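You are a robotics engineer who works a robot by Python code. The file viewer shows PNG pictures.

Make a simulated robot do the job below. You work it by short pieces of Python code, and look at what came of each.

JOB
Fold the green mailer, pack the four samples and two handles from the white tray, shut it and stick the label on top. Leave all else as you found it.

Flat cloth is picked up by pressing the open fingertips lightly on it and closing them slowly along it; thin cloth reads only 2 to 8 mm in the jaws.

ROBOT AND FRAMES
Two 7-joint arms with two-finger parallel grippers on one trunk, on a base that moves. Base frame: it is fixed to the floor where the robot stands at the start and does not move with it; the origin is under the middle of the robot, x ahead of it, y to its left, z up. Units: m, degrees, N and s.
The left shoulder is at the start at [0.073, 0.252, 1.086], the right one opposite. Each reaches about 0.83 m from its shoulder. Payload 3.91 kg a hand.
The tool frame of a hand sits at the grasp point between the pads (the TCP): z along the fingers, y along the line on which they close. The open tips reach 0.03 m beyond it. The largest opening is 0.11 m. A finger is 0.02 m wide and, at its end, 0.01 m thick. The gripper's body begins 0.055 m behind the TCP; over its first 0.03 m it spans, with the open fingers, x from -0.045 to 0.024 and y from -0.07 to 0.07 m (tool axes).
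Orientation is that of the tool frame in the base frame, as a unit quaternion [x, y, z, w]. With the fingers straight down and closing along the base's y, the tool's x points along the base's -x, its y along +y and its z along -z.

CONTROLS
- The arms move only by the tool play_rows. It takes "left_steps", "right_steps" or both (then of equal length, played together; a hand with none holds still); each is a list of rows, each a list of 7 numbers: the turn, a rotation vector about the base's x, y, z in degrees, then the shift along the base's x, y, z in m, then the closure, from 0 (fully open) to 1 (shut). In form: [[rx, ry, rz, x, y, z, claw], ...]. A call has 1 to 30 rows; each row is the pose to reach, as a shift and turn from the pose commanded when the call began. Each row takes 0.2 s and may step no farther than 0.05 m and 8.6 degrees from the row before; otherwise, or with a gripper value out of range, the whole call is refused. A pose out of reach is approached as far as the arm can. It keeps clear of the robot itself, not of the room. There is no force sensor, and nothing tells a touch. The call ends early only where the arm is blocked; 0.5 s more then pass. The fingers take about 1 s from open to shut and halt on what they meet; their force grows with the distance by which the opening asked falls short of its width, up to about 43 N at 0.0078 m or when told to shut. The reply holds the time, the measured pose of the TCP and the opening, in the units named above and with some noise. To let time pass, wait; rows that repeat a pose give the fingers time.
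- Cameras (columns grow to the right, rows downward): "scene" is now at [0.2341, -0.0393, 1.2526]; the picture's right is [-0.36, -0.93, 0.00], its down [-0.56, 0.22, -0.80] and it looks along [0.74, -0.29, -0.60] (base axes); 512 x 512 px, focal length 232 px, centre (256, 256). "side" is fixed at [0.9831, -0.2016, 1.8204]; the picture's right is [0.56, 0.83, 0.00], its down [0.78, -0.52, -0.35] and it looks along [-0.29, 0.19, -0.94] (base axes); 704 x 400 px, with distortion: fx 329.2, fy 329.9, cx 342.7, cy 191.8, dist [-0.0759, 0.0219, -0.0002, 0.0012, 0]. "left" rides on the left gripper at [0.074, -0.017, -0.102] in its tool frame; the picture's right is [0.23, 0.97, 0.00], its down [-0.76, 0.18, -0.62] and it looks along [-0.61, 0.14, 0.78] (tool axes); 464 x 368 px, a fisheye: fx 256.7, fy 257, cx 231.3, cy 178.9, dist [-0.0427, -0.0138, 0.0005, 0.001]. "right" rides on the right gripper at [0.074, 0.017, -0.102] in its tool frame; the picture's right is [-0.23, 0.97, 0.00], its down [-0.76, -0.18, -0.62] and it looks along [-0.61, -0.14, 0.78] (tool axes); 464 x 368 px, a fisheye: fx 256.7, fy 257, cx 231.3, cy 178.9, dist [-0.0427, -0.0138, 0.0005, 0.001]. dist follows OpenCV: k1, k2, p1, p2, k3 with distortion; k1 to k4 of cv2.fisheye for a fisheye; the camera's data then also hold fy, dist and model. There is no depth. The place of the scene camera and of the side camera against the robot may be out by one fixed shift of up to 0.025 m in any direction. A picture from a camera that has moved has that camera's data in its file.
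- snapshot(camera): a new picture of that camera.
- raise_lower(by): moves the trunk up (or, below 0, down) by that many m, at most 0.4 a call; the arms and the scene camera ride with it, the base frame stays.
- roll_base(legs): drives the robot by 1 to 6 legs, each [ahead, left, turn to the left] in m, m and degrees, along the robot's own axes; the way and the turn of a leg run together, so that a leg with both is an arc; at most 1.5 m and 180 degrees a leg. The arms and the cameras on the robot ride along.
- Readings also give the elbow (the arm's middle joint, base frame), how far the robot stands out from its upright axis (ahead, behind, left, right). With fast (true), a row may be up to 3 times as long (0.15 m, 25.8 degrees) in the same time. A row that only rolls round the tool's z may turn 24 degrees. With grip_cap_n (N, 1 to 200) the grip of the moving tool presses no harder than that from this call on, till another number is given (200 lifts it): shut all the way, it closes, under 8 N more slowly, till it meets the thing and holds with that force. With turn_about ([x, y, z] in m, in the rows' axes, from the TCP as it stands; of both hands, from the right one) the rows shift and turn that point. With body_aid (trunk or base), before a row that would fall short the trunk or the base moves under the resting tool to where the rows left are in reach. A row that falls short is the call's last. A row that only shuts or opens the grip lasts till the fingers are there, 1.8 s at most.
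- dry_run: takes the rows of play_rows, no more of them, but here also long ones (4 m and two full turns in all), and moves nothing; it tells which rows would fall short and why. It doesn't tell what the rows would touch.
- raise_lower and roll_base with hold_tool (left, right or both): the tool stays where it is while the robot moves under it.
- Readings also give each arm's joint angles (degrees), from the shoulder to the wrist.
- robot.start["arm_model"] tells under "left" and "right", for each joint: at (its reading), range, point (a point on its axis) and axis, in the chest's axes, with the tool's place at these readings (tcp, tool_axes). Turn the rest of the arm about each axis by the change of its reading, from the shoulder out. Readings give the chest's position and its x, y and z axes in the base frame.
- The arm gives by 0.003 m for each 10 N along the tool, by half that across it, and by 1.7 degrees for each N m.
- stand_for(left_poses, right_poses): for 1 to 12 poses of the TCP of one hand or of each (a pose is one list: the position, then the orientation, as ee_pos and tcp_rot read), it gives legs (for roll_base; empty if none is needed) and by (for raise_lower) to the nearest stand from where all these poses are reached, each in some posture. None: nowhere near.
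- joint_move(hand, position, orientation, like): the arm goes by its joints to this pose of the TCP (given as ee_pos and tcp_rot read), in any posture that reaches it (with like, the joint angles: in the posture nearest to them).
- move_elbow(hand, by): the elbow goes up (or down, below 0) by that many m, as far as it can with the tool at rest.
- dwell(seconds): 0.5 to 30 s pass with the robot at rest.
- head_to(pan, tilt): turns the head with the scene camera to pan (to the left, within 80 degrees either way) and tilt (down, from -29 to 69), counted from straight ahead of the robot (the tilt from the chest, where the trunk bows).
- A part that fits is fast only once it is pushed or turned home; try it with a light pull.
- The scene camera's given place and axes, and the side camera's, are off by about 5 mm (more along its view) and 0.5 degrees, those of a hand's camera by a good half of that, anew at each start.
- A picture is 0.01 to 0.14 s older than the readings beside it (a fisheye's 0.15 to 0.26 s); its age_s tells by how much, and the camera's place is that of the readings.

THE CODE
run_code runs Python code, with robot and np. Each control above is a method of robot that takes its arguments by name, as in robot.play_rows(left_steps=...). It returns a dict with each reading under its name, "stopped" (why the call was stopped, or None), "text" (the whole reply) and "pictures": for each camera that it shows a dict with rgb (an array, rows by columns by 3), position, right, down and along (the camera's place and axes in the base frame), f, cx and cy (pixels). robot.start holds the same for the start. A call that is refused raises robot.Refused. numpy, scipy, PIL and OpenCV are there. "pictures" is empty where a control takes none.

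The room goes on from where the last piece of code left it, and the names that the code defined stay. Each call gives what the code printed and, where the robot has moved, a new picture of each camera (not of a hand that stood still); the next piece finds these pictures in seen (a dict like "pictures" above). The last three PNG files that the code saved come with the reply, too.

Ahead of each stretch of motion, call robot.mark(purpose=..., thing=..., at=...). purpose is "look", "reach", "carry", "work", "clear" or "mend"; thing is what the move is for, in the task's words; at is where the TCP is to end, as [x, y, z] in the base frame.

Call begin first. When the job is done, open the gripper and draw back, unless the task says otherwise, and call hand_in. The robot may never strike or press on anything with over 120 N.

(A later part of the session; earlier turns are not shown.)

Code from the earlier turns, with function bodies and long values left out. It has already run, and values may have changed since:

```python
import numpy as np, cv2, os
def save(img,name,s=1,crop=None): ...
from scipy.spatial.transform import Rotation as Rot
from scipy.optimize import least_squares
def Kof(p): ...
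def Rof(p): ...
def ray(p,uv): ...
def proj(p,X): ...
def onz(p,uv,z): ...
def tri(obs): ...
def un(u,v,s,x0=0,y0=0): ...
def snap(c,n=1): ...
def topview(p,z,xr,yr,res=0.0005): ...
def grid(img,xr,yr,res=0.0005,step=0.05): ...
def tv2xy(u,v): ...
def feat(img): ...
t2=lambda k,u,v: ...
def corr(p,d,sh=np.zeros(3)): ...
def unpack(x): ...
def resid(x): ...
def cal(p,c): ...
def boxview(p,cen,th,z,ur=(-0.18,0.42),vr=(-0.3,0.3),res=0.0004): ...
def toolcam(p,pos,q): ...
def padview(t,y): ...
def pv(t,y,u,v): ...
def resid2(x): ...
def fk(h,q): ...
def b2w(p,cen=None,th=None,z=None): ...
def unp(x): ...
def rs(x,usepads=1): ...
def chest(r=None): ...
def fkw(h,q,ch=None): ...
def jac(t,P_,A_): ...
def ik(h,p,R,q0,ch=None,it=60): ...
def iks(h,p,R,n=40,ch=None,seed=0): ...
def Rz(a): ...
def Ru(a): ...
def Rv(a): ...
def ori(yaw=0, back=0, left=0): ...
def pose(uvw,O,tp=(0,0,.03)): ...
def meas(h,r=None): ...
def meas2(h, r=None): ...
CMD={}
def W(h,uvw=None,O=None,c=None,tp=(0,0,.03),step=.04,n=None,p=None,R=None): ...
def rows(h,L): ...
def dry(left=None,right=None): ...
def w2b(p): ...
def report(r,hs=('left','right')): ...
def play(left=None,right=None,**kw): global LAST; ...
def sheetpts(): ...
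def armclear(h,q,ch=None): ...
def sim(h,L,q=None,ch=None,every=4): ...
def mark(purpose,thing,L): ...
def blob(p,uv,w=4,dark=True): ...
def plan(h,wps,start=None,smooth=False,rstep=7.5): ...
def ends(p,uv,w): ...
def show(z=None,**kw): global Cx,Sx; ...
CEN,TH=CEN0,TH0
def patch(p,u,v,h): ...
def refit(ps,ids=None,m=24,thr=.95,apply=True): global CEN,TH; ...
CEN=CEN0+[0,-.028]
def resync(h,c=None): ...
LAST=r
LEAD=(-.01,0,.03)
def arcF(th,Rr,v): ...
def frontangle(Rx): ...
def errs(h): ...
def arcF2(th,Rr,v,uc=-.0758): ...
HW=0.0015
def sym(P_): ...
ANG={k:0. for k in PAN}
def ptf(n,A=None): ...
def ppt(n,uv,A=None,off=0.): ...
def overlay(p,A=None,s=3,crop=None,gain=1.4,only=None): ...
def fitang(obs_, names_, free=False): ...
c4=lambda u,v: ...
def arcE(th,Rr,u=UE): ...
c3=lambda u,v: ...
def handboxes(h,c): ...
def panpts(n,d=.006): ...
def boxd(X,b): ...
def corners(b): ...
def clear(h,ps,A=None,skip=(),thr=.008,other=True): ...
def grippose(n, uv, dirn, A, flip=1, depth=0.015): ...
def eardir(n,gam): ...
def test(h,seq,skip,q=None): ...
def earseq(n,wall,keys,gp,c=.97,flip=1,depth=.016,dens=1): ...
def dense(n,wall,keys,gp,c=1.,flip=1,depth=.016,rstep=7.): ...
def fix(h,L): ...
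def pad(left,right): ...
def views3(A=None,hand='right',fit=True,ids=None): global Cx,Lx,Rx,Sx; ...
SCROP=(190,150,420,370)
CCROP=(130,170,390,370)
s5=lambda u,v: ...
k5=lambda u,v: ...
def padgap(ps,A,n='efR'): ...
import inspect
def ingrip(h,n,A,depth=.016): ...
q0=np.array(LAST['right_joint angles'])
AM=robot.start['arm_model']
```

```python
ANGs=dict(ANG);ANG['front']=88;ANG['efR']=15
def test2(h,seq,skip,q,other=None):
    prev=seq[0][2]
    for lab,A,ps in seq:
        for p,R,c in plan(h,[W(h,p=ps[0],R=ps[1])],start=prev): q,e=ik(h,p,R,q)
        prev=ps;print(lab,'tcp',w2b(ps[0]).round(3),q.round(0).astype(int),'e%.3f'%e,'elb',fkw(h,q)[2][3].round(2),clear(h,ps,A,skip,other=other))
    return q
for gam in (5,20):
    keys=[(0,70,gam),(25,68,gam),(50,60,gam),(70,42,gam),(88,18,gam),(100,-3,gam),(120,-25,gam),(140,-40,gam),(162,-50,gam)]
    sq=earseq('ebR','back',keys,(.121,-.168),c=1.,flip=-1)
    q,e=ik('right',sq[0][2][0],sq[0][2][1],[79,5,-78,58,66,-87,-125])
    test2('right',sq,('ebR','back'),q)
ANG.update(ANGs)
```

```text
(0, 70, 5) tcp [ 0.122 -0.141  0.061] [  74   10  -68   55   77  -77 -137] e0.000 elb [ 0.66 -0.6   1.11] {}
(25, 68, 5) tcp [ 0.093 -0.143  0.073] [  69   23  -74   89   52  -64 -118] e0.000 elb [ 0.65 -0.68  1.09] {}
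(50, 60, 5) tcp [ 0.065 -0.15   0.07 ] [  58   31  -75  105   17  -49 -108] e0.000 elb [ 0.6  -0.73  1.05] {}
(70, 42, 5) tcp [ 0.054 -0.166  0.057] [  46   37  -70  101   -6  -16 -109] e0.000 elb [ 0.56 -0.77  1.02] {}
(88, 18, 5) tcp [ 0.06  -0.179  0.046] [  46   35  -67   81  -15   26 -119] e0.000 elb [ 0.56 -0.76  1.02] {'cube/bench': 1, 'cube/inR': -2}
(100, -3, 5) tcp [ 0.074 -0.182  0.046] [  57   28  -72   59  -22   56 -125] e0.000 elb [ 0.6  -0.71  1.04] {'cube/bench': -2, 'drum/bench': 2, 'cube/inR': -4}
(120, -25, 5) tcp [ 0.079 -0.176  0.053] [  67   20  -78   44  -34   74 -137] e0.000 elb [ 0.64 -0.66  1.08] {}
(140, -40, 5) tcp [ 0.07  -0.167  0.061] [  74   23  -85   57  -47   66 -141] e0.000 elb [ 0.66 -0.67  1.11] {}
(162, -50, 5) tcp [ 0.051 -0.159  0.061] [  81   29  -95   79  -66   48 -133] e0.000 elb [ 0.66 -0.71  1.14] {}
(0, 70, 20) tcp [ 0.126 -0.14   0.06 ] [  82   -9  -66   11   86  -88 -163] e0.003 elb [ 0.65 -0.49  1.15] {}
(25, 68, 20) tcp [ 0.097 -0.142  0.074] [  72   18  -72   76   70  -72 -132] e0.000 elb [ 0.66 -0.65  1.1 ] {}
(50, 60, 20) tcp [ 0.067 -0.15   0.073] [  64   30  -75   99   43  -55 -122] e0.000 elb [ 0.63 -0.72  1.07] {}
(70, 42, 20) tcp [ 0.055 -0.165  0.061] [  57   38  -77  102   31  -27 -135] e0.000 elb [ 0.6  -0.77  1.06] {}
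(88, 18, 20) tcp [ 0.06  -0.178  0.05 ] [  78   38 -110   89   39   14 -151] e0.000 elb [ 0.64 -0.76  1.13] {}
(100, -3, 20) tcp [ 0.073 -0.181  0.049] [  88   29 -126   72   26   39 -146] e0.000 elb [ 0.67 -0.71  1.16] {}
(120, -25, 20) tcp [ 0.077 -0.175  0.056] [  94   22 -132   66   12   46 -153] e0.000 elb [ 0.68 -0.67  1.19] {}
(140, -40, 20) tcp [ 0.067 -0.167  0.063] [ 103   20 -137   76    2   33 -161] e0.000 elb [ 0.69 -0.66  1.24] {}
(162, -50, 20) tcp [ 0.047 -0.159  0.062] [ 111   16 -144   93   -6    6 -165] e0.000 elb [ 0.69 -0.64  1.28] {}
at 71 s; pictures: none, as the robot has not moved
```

```python
def arcF(th,r=.06,v=.035):
    t=np.radians(th);return (-.078-r*np.cos(t)-.003*np.sin(t),v,.003+r*np.sin(t)-.003*np.cos(t))
O0=ori(0)
LL=plan('left',[W('left',arcF(136),O0,tp=LEAD,n=2),W('left',arcF(137),O0,tp=LEAD,n=3)]+[W('left',arcF(a),O0,tp=LEAD,n=1) for a in (138,140,146,153,159,164,166,166)])
p,R,c=CMD['right']
LR=plan('right',[W('right',p=p,R=R,c=1.,n=1),W('right',p=p,R=R,c=.915,n=2),W('right',p=p-.004*R[:,2],R=R,n=1),W('right',p=p-.06*R[:,2],R=R,n=3)])
st=LR[-1]
wps=[W('right',(.0,-.19,.10),ori(-60,left=-10),c=.5)]
LR+=plan('right',wps,start=st)
print(len(LL),len(LR))
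sim('right',LR);sim('left',LL,every=0)
A=dict(ANG);A['front']=160
for ps in LR[6:]: print(w2b(ps[0]).round(3),clear('right',ps,A,other=LL[-1]))
print(np.degrees(Rot.from_matrix(R@pose((0,0,0),ori(-90))[1].T).as_rotvec()))
```

```text
13 17
  right 3 [ 73.  28. -91.  74. 127. -72. 143.] err 0.0000 elbow [ 0.65 -0.7   1.1 ] sheet 0.49
  right 7 [ 78.  30. -90.  74. 126. -78. 141.] err 0.0000 elbow [ 0.66 -0.71  1.13] sheet 0.52
  right 11 [ 87.  30. -94.  87. 109. -73. 139.] err 0.0000 elbow [ 0.67 -0.71  1.17] sheet 0.50
  right 15 [ 94.  30. -99. 100.  90. -70. 139.] err 0.0000 elbow [ 0.68 -0.71  1.21] sheet 0.48
  right 16 [  96.   30. -100.  104.   85.  -69.  139.] err 0.0000 elbow [ 0.68 -0.71  1.22] sheet 0.48
right max err 0.0000 min sheet clearance 0.476
left max err 0.0001 min sheet clearance 0.082
[-0.009 -0.212  0.073] {}
[-0.008 -0.211  0.079] {}
[-0.007 -0.209  0.085] {}
[-0.006 -0.207  0.09 ] {}
[-0.005 -0.206  0.096] {}
[-0.005 -0.204  0.101] {}
[-0.004 -0.202  0.107] {}
[-0.003 -0.2    0.113] {}
[-0.002 -0.199  0.118] {}
[-0.001 -0.197  0.124] {}
[-0.    -0.195  0.13 ] {}
[ 26.8173  48.1876 -16.104 ]
at 71 s; pictures: none, as the robot has not moved
```

```python
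mark('work','front wall of the green mailer',LL)
LR_rest=LR[13:]
play(left=LL,right=LR[:13])
ANG['front']=166;ANG['efR']=2
errs('left')
views3(None,'left',fit=True)
```

```text
t 75.1 stopped None {"left joints allow a turn about the tool's z of": [60.0, -310.0], "right joints allow a turn about the tool's z of": [60.0, -310.0]}
left tip(box) [-0.0329  0.034   0.0281] err mm [-2.6 -1.4  7.7] deg [ 0.9 -0.4  0.7] grip 0.1094 q [  79   36  -90  103 -111   82 -116] elbow [0.5  0.09 1.14]
right tip(box) [-0.0119 -0.1945  0.0795] err mm [ 1.3 -0.9 -0.5] deg [ 0.3 -0.1 -0.1] grip 0.0366 q [ 89  30 -96  90 106 -71 138] elbow [ 0.67 -0.71  1.19]
left err mm [[-2.6, -1.4, 7.7], [-2.1, -1.0, 8.4], [-1.4, 0.0, 8.3]] [-2.  -0.8  8.1] deg [[0.9, -0.4, 0.7], [1.1, -0.5, 0.6], [1.1, -0.4, 0.7]]
Traceback (most recent call last):
  File "code72", line 6, in <module>
    views3(None,'left',fit=True)
    ~~~~~~^^^^^^^^^^^^^^^^^^^^^^
  File "code56", line 13, in views3
    if fit: refit([Sx],ids=ids)
            ~~~~~^^^^^^^^^^^^^^
  File "code24", line 29, in refit
    s=least_squares(f,np.zeros(3),loss='cauchy',f_scale=.001);print('refit n',len(A),'shift mm',(s.x[:2]*1e3).round(1),'deg %.2f'%np.degrees(s.x[2]),'med res %.4f'%np.median(np.abs(s.fun)))
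  File "code24", line 28, in <lambda>
    f=lambda x:(A@Rz(np.degrees(x[2]))[:2,:2].T+x[:2]-B).ravel()
                ~^~~~~~~~~~~~~~~~~~~~~~~~~~~~~~
ValueError: matmul: Input operand 1 has a mismatch in its core dimension 0, with gufunc signature (n?,k),(k,m?)->(n?,m?) (size 2 is different from 0)
at 76 s; pictures: scene, right, left, side
```

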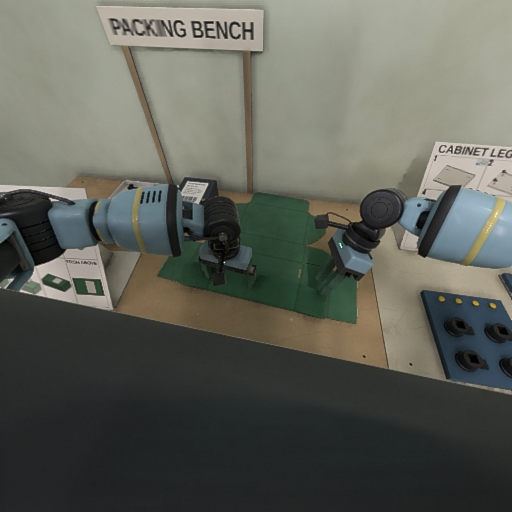

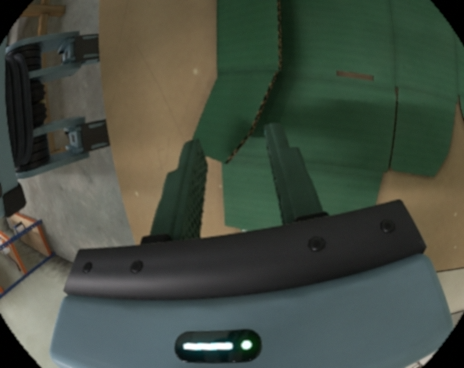

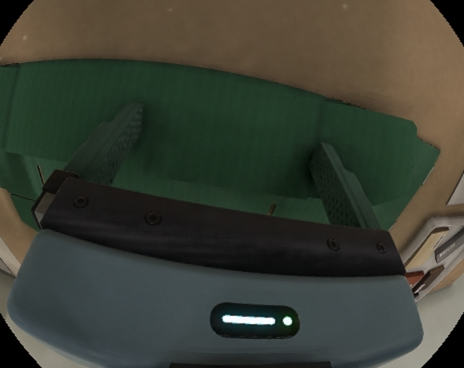

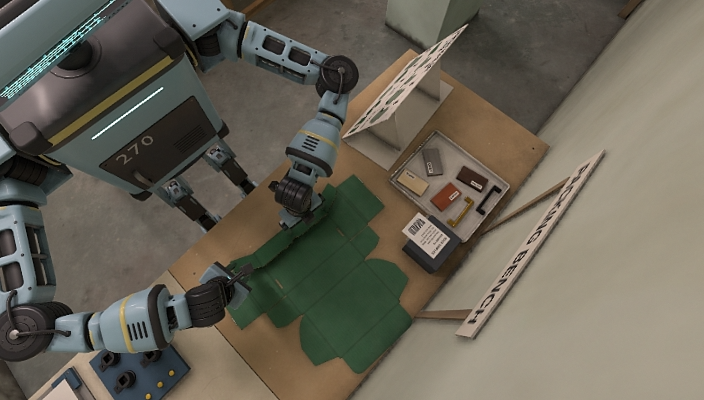

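```python
Sx=cal(snap('side',3),'side');Cx=cal(snap('scene',3),'scene');Rx=cal(snap('right',3),'right');Lx=cal(snap('left',3),'left')
A=dict(ANG);A['front']=150
save(overlay(Rx,A,only=['x']),'a.png');save(overlay(Sx,A,s=5,crop=SCROP),'b.png');save(overlay(Cx,A,s=5,crop=CCROP,only=['x']),'c.png')
```

```text
at 76 s; pictures: a.png, b.png, c.png
```

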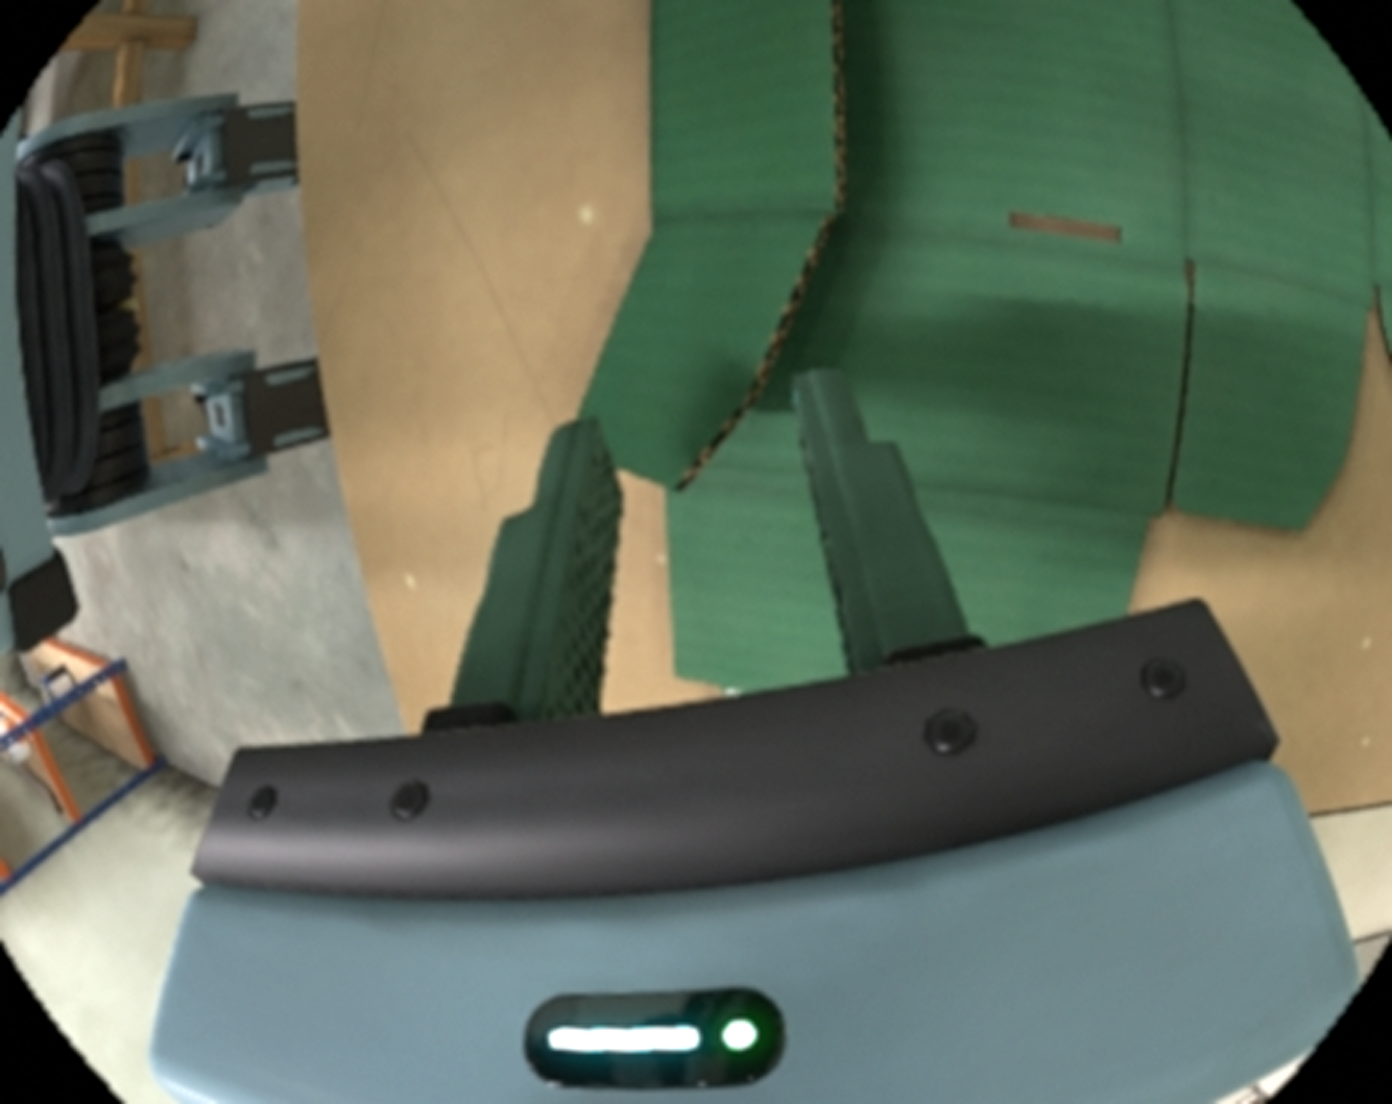

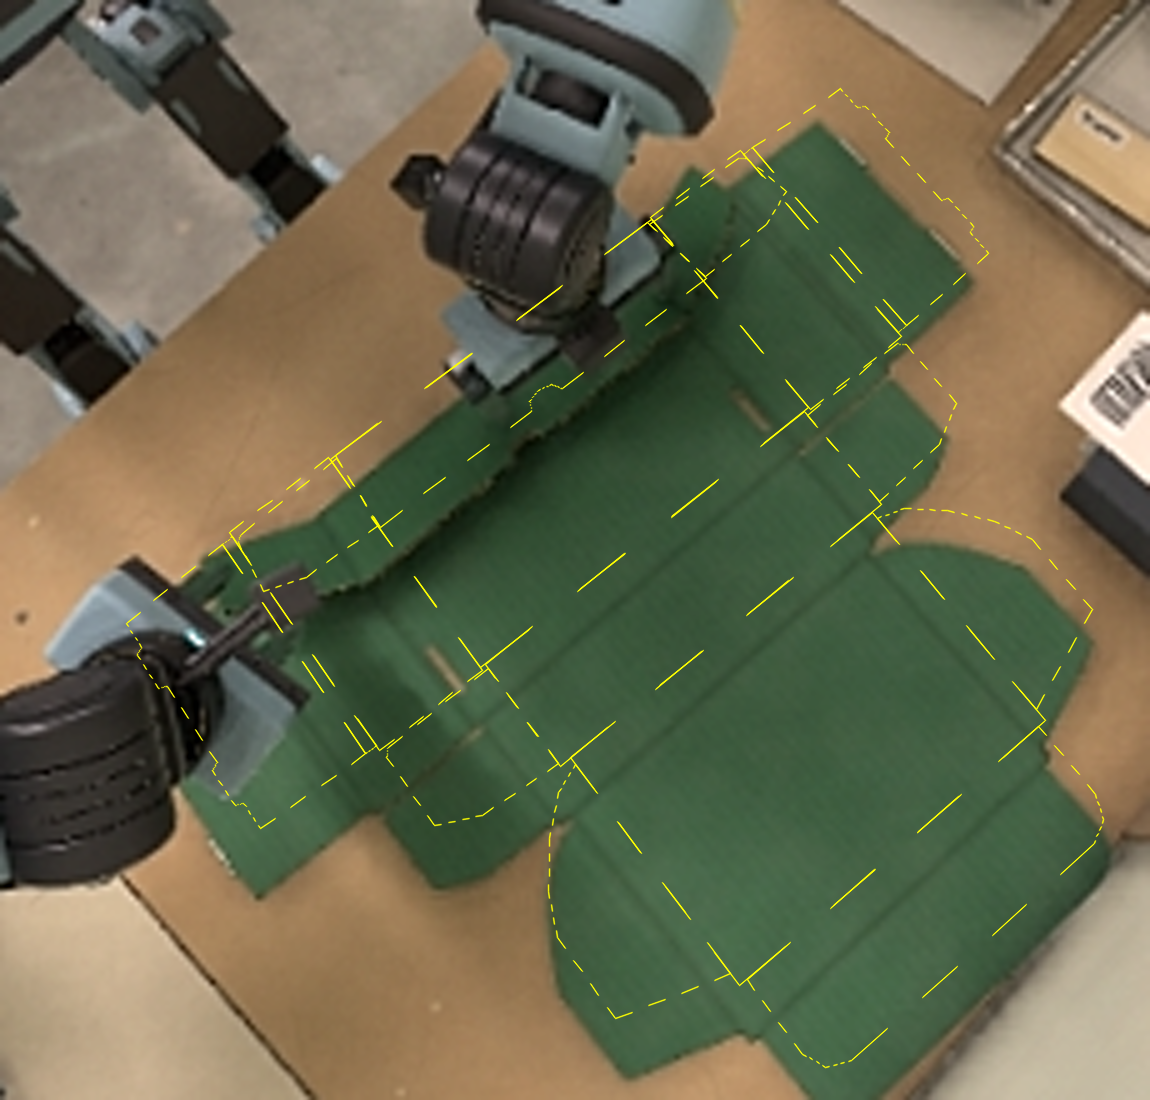

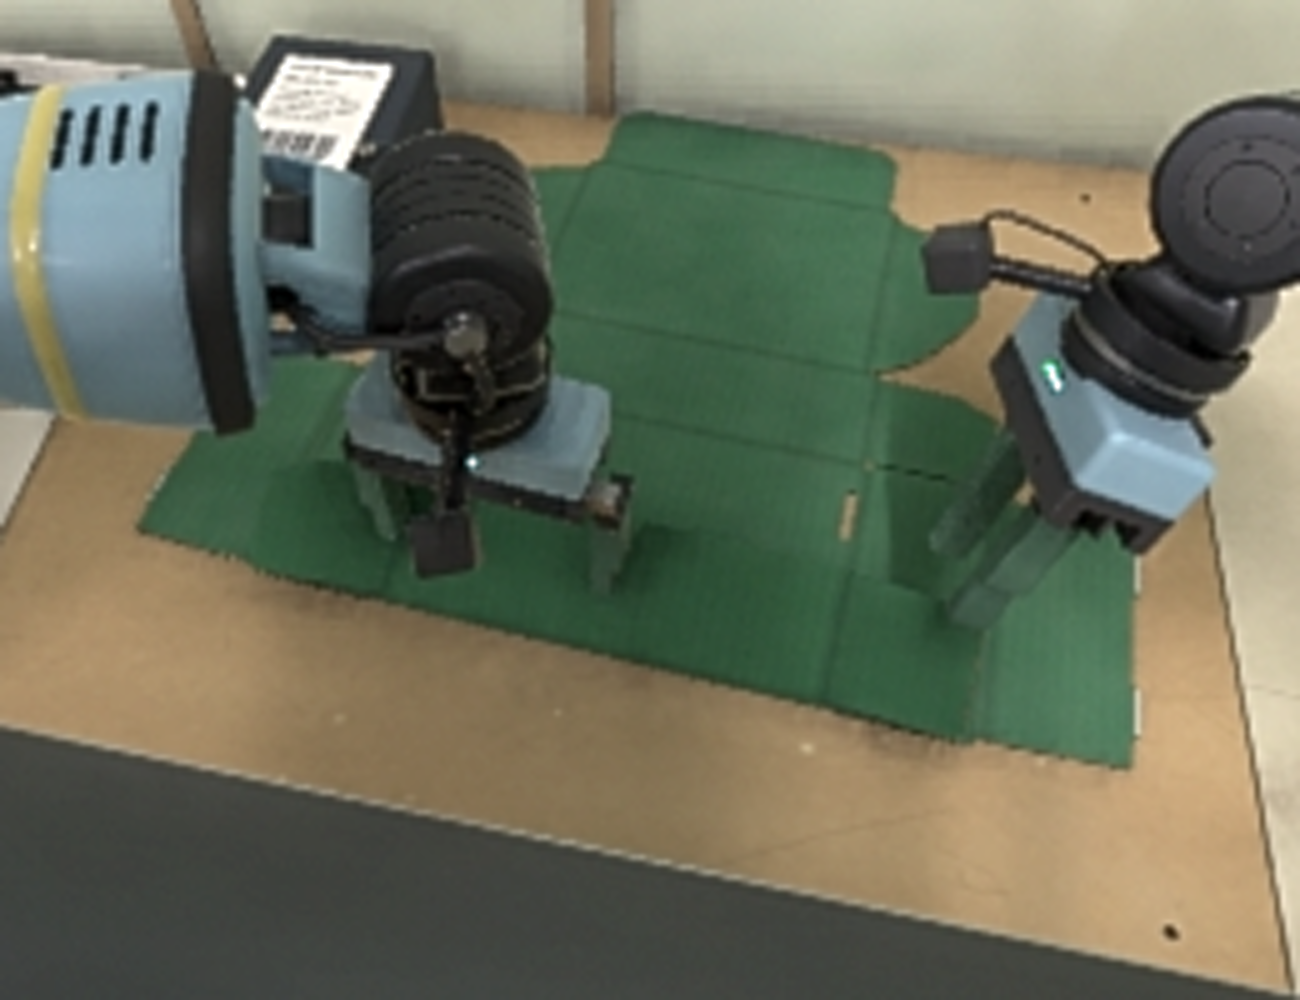

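```python
def sp(x,y): return np.array([(x+.5)/5-.5+SCROP[0],(y+.5)/5-.5+SCROP[1]])
def cp_(x,y): return np.array([(x+.5)/5-.5+CCROP[0],(y+.5)/5-.5+CCROP[1]])
def hp(x,y): return np.array([(x+.5)/3-.5,(y+.5)/3-.5])
def coarse(obs):
    global CEN,TH
    f=lambda x:np.concatenate([proj(p,b2w([*uv,HW],cen=x[:2],th=x[2]))[0]-px for p,uv,px in obs])
    s=least_squares(f,np.r_[CEN,TH]);CEN=s.x[:2];TH=s.x[2];print(CEN,np.degrees(TH),s.fun.round(1))
coarse([(Sx,(-.0725,.2725),sp(819,122)),(Sx,(.0725,.2725),sp(973,283)),(Sx,(.0725,-.2725),sp(258,899)),(Sx,(.275,-.1745),sp(630,1080)),(Sx,(.275,.1745),sp(1094,645))])
refit([Sx])
A=dict(ANG);A.update(front=145,efR=-30,efL=-30)
fitang([(Rx,'front',(-.1505,-.119),hp(840,210)),(Rx,'efR',(-.132,-.1937),hp(680,488)),(Sx,'front',(-.1505,.119),sp(690,325)),(Sx,'efL',(-.083,.193),sp(692,166))],['front','efR','efL'])
```

```text
[ 0.7435 -0.2066] 6.719777287901307 [-0.1  0.4  0.2  0.5  0.6  0.2 -0.4 -0.4 -0.4 -0.4]
refit n 19 shift mm [-1.3 -0.9] deg -0.08 med res 0.0004
CEN [ 0.7423 -0.2077] 6.642176270592948
{'front': np.float64(146.9), 'efR': np.float64(-26.3), 'efL': np.float64(-26.7)} [] res [ 0.4 -1.9  0.2 -0.5 -0.7 -1.2 -0.2  0.3]
at 76 s; pictures: none, as the robot has not moved
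```

```python
ANG.update(front=147,efR=-26,efL=-26)
m,Rm=meas2('left');pm=m.mean(0)
for y in (-.06,.06):
    q=w2b(pm+Rm@[-.01,y,.03]);print('lead',q.round(4),'r %.4f'%np.hypot(q[0]+.078,q[2]-.003),'ang %.1f'%(180-np.degrees(np.arctan2(q[2]-.003,q[0]+.078))))
print('cmd',w2b(CMD['left'][0]+CMD['left'][1]@np.array(LEAD)).round(4))
robot.mark(purpose='work',thing='front wall crease of the green mailer',at=[float(v) for v in CMD['left'][0]])
LAST=robot.dwell(seconds=6.)
report(LAST)
```

```text
lead [-0.0416  0.0011  0.0275] r 0.0439 ang 146.0
lead [-0.0385  0.121   0.0294] r 0.0475 ang 146.2
cmd [-0.0383  0.0612  0.0204]
t 82.0 stopped None {}
left tip(box) [-0.0502  0.0608  0.027 ] err mm [-2.2 -1.3  6.6] deg [ 0.9 -0.5  0.6] grip 0.1093 q [  79   36  -90  103 -111   82 -116] elbow [0.5  0.09 1.14]
right tip(box) [-0.0382 -0.1682  0.0799] err mm [ 1.5 -0.8 -0.1] deg [ 0.3 -0.1 -0.1] grip 0.0366 q [ 90  30 -96  90 106 -71 138] elbow [ 0.67 -0.71  1.19]
at 82 s; pictures: scene, side
```

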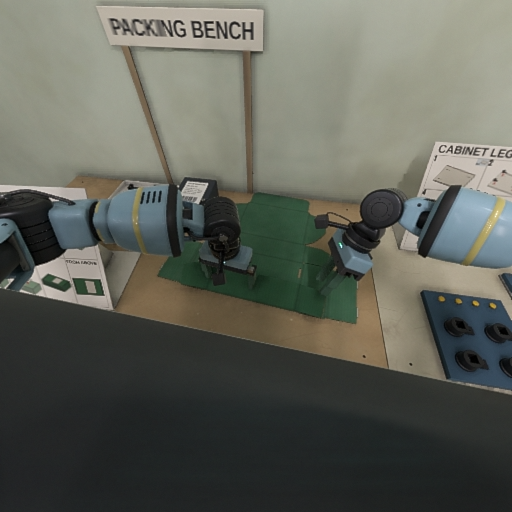

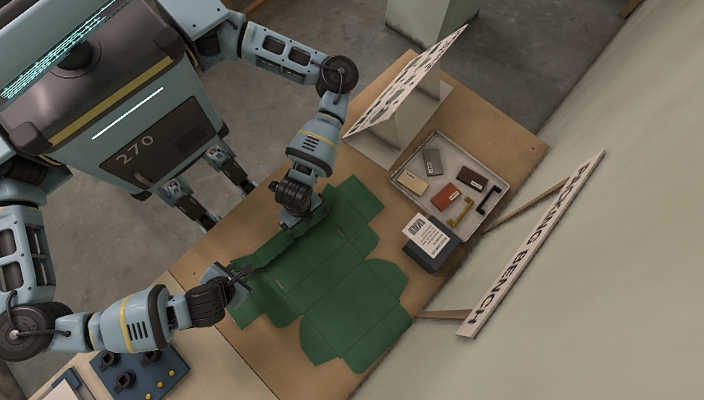

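```python
Oc=Rz(-np.degrees(TH))@CMD['left'][1]
LL=plan('left',[W('left',arcF(a,r=r,v=.061),Oc,tp=LEAD,n=1) for a,r in ((150,.045),(140,.046),(128,.047),(116,.048),(104,.05),(92,.052),(78,.056))]+[W('left',(-.108,.065,.072),Oc,tp=LEAD,n=1),W('left',(-.11,.075,.095),Oc,tp=LEAD,n=1),W('left',(-.10,.085,.11),Oc,tp=LEAD,n=1)])
LR=plan('right',[W('right',(-.055,-.15,.105),ori(-80,left=-20),c=.64,n=4),W('right',(-.085,-.10,.10),ori(-90),c=.64,n=6)])
sim('right',LR);sim('left',LL,every=0)
A=dict(ANG);A.update(front=85,efR=0,efL=0)
for a,b in zip(LL,LR): print(clear('right',b,A,other=a),np.degrees(Rot.from_matrix(b[1]@CMD['right'][1].T).magnitude()).round())
mark('clear','front wall of the green mailer',LL)
play(left=LL,right=LR)
ANG.update(front=80,efR=0,efL=0)
views3(None,'right',fit=True)
```

```text
right 3 [  94.   35. -100.  111.   84.  -60.  159.] err 0.0000 elbow [ 0.67 -0.74  1.21] sheet 0.48
  right 7 [ 77.  21. -79. 107.  70. -92. 172.] err 0.0001 elbow [ 0.67 -0.66  1.12] sheet 0.42
  right 9 [  65.   11.  -66.  103.   58. -111.  172.] err 0.0000 elbow [ 0.64 -0.61  1.07] sheet 0.39
right max err 0.0002 min sheet clearance 0.388
left max err 0.0002 min sheet clearance 0.085
{} 5.0
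{} 9.0
{} 14.0
{} 18.0
{} 18.0
{} 19.0
{} 20.0
{} 22.0
{} 24.0
{'cam/other rail': 11} 27.0
t 85.1 stopped None {"left joints allow a turn about the tool's z of": [60.0, -290.0], "right joints allow a turn about the tool's z of": [0.0, -350.0]}
left tip(box) [-0.1077  0.0857  0.1086] err mm [ 2.1  0.4 -1.4] deg [-0.  -0.3  0.1] grip 0.1099 q [  85   46  -86  123 -104   89 -109] elbow [0.47 0.13 1.18]
right tip(box) [-0.0843 -0.1008  0.0998] err mm [ 0.7 -0.7 -0.2] deg [-0.1 -0.1  0. ] grip 0.0397 q [  66   11  -67  104   58 -111  173] elbow [ 0.64 -0.61  1.07]
refit n 20 shift mm [-0.3  0.5] deg -0.09 med res 0.0002
CEN [ 0.742  -0.2072] 6.553821135223639
at 85 s; pictures: scene, right, left, side, a.png, b.png, c.png
```

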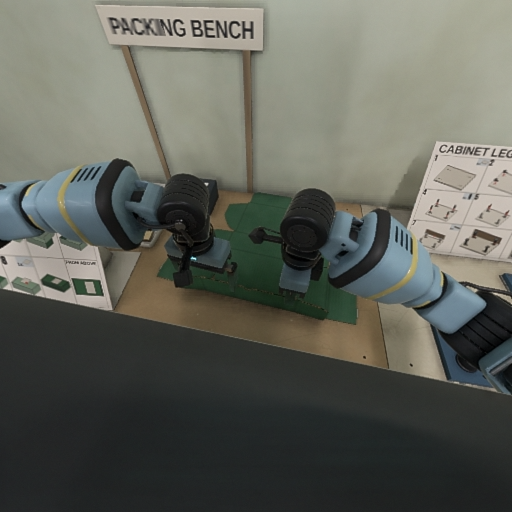

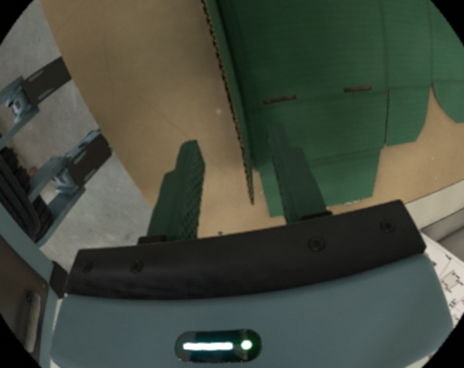

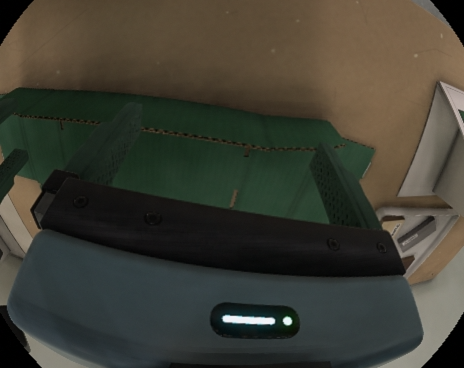

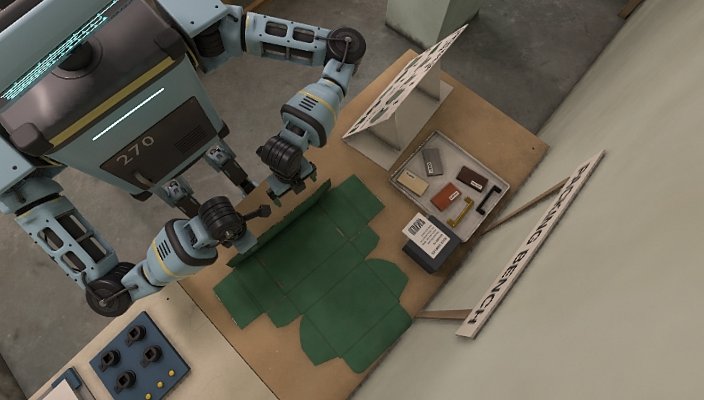

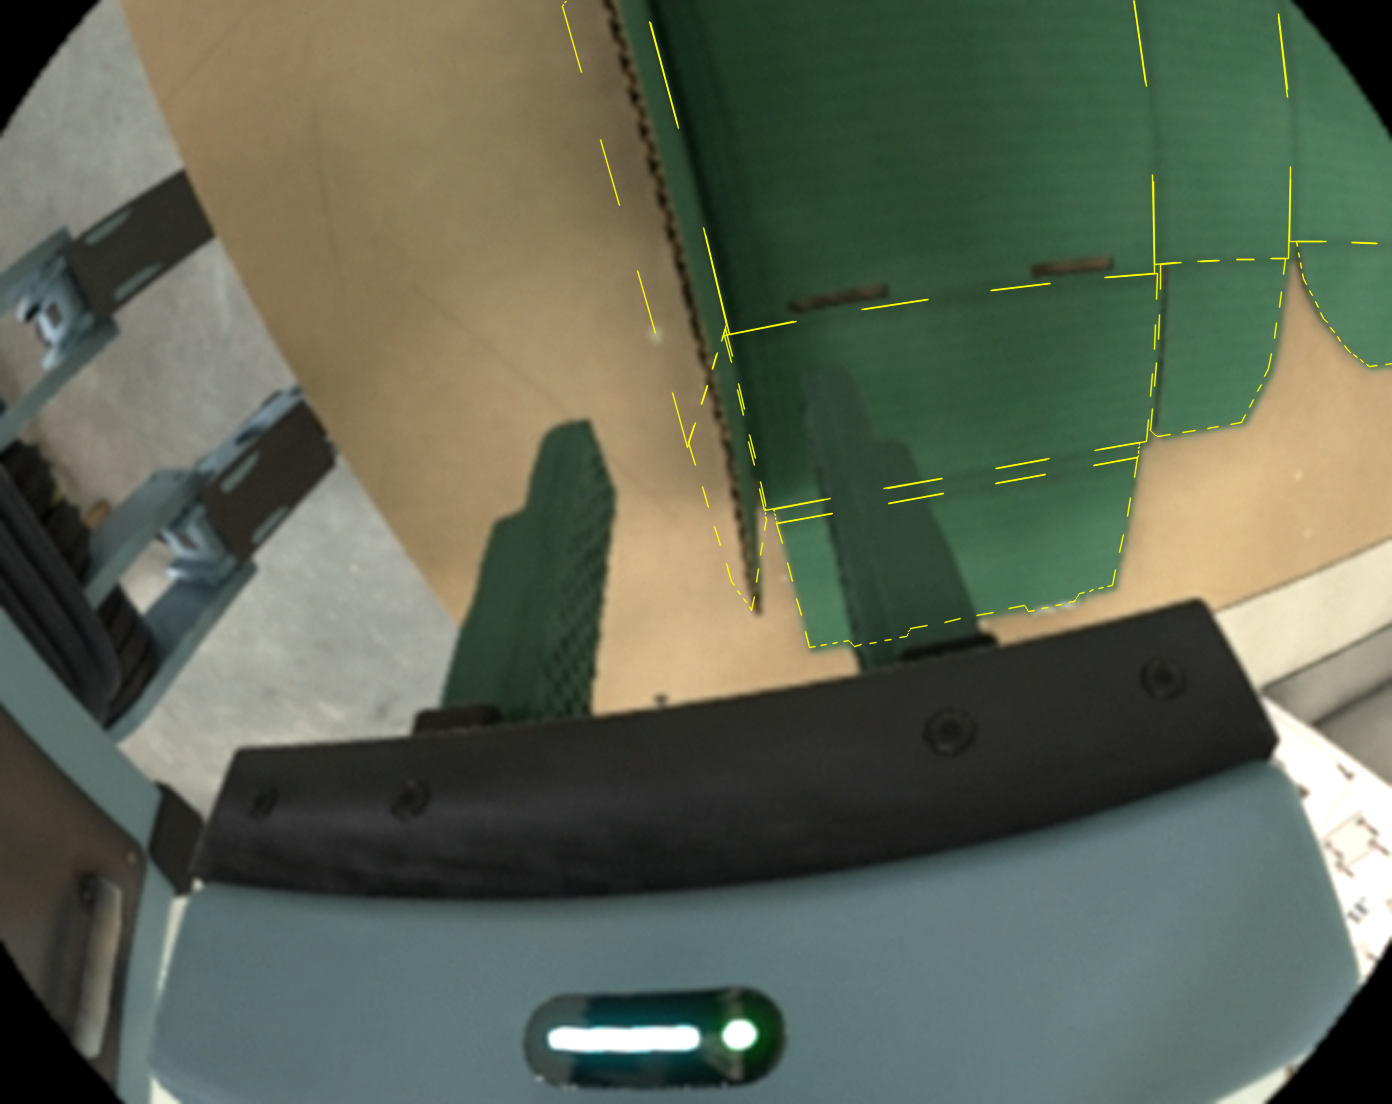

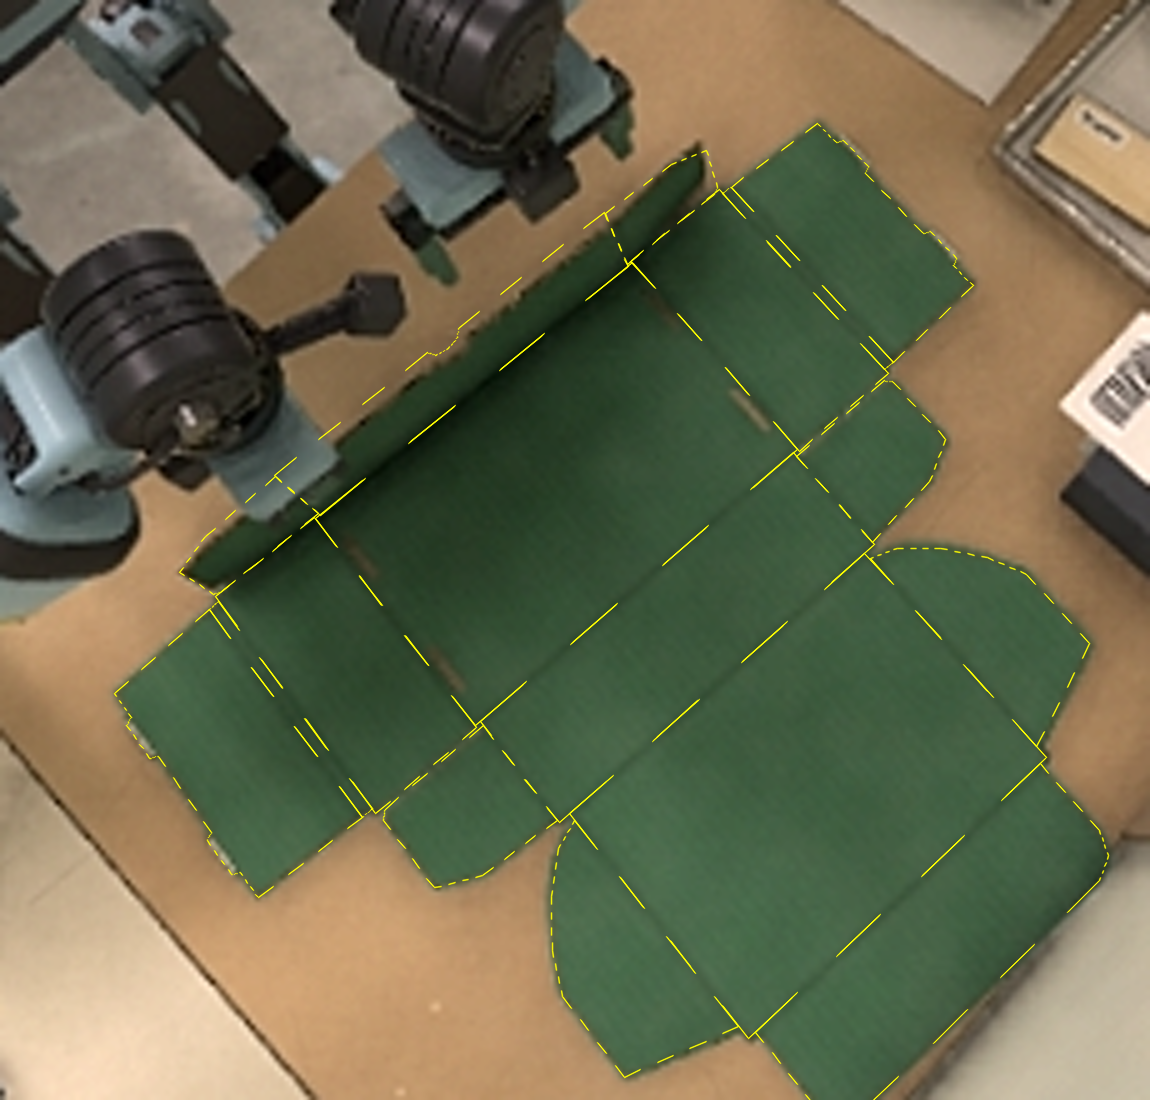

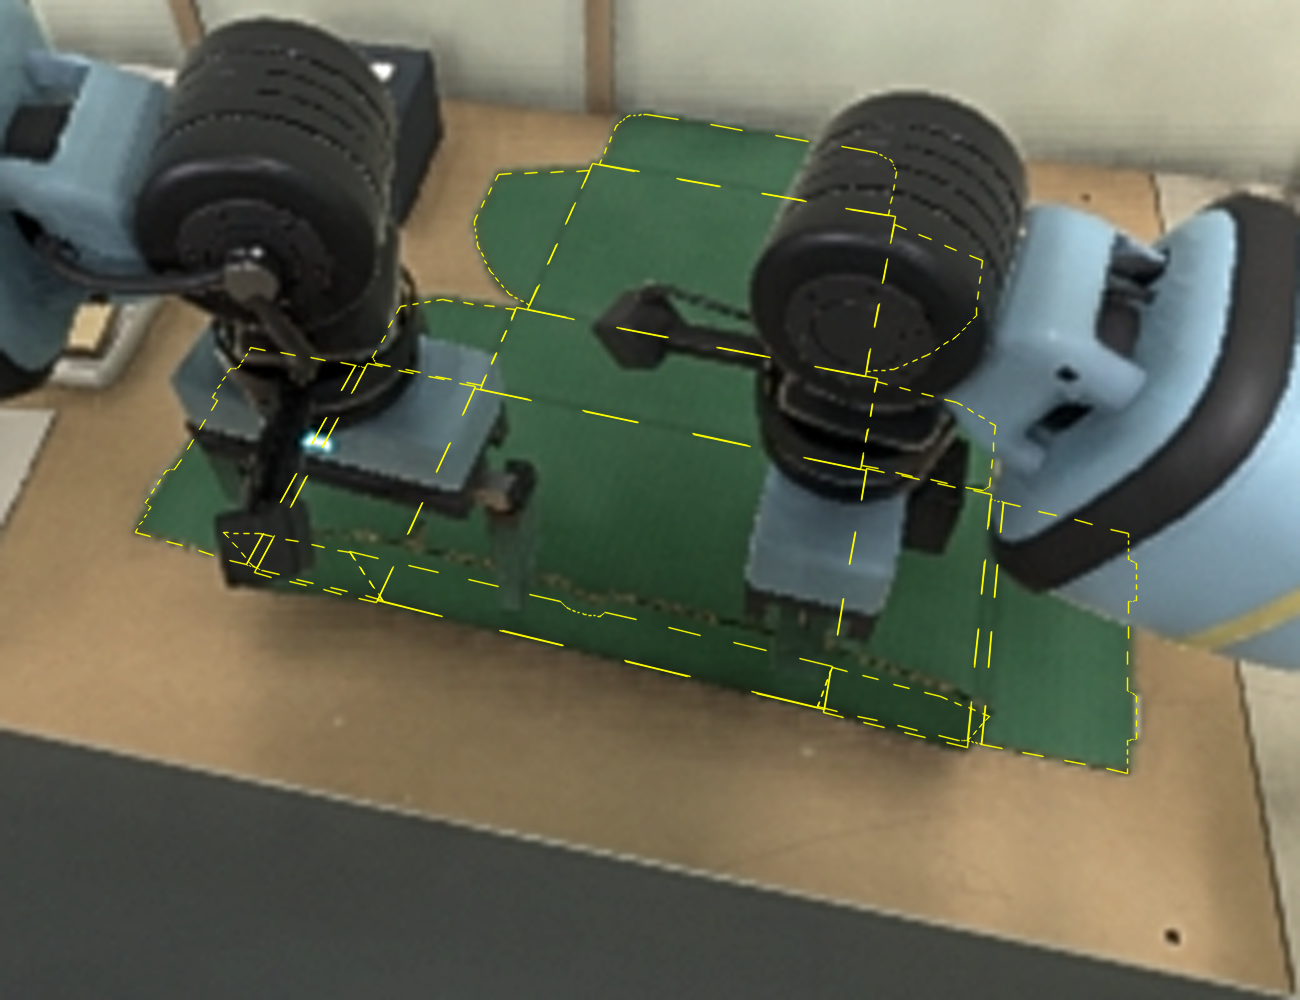

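```python
ANG.update(front=90,efR=-6,efL=-8)
Lx=cal(snap('left',2),'left')
save(overlay(Rx),'a.png');save(overlay(Lx),'b.png');save(overlay(Cx,s=5,crop=CCROP),'c.png')
```

```text
at 85 s; pictures: a.png, b.png, c.png
```

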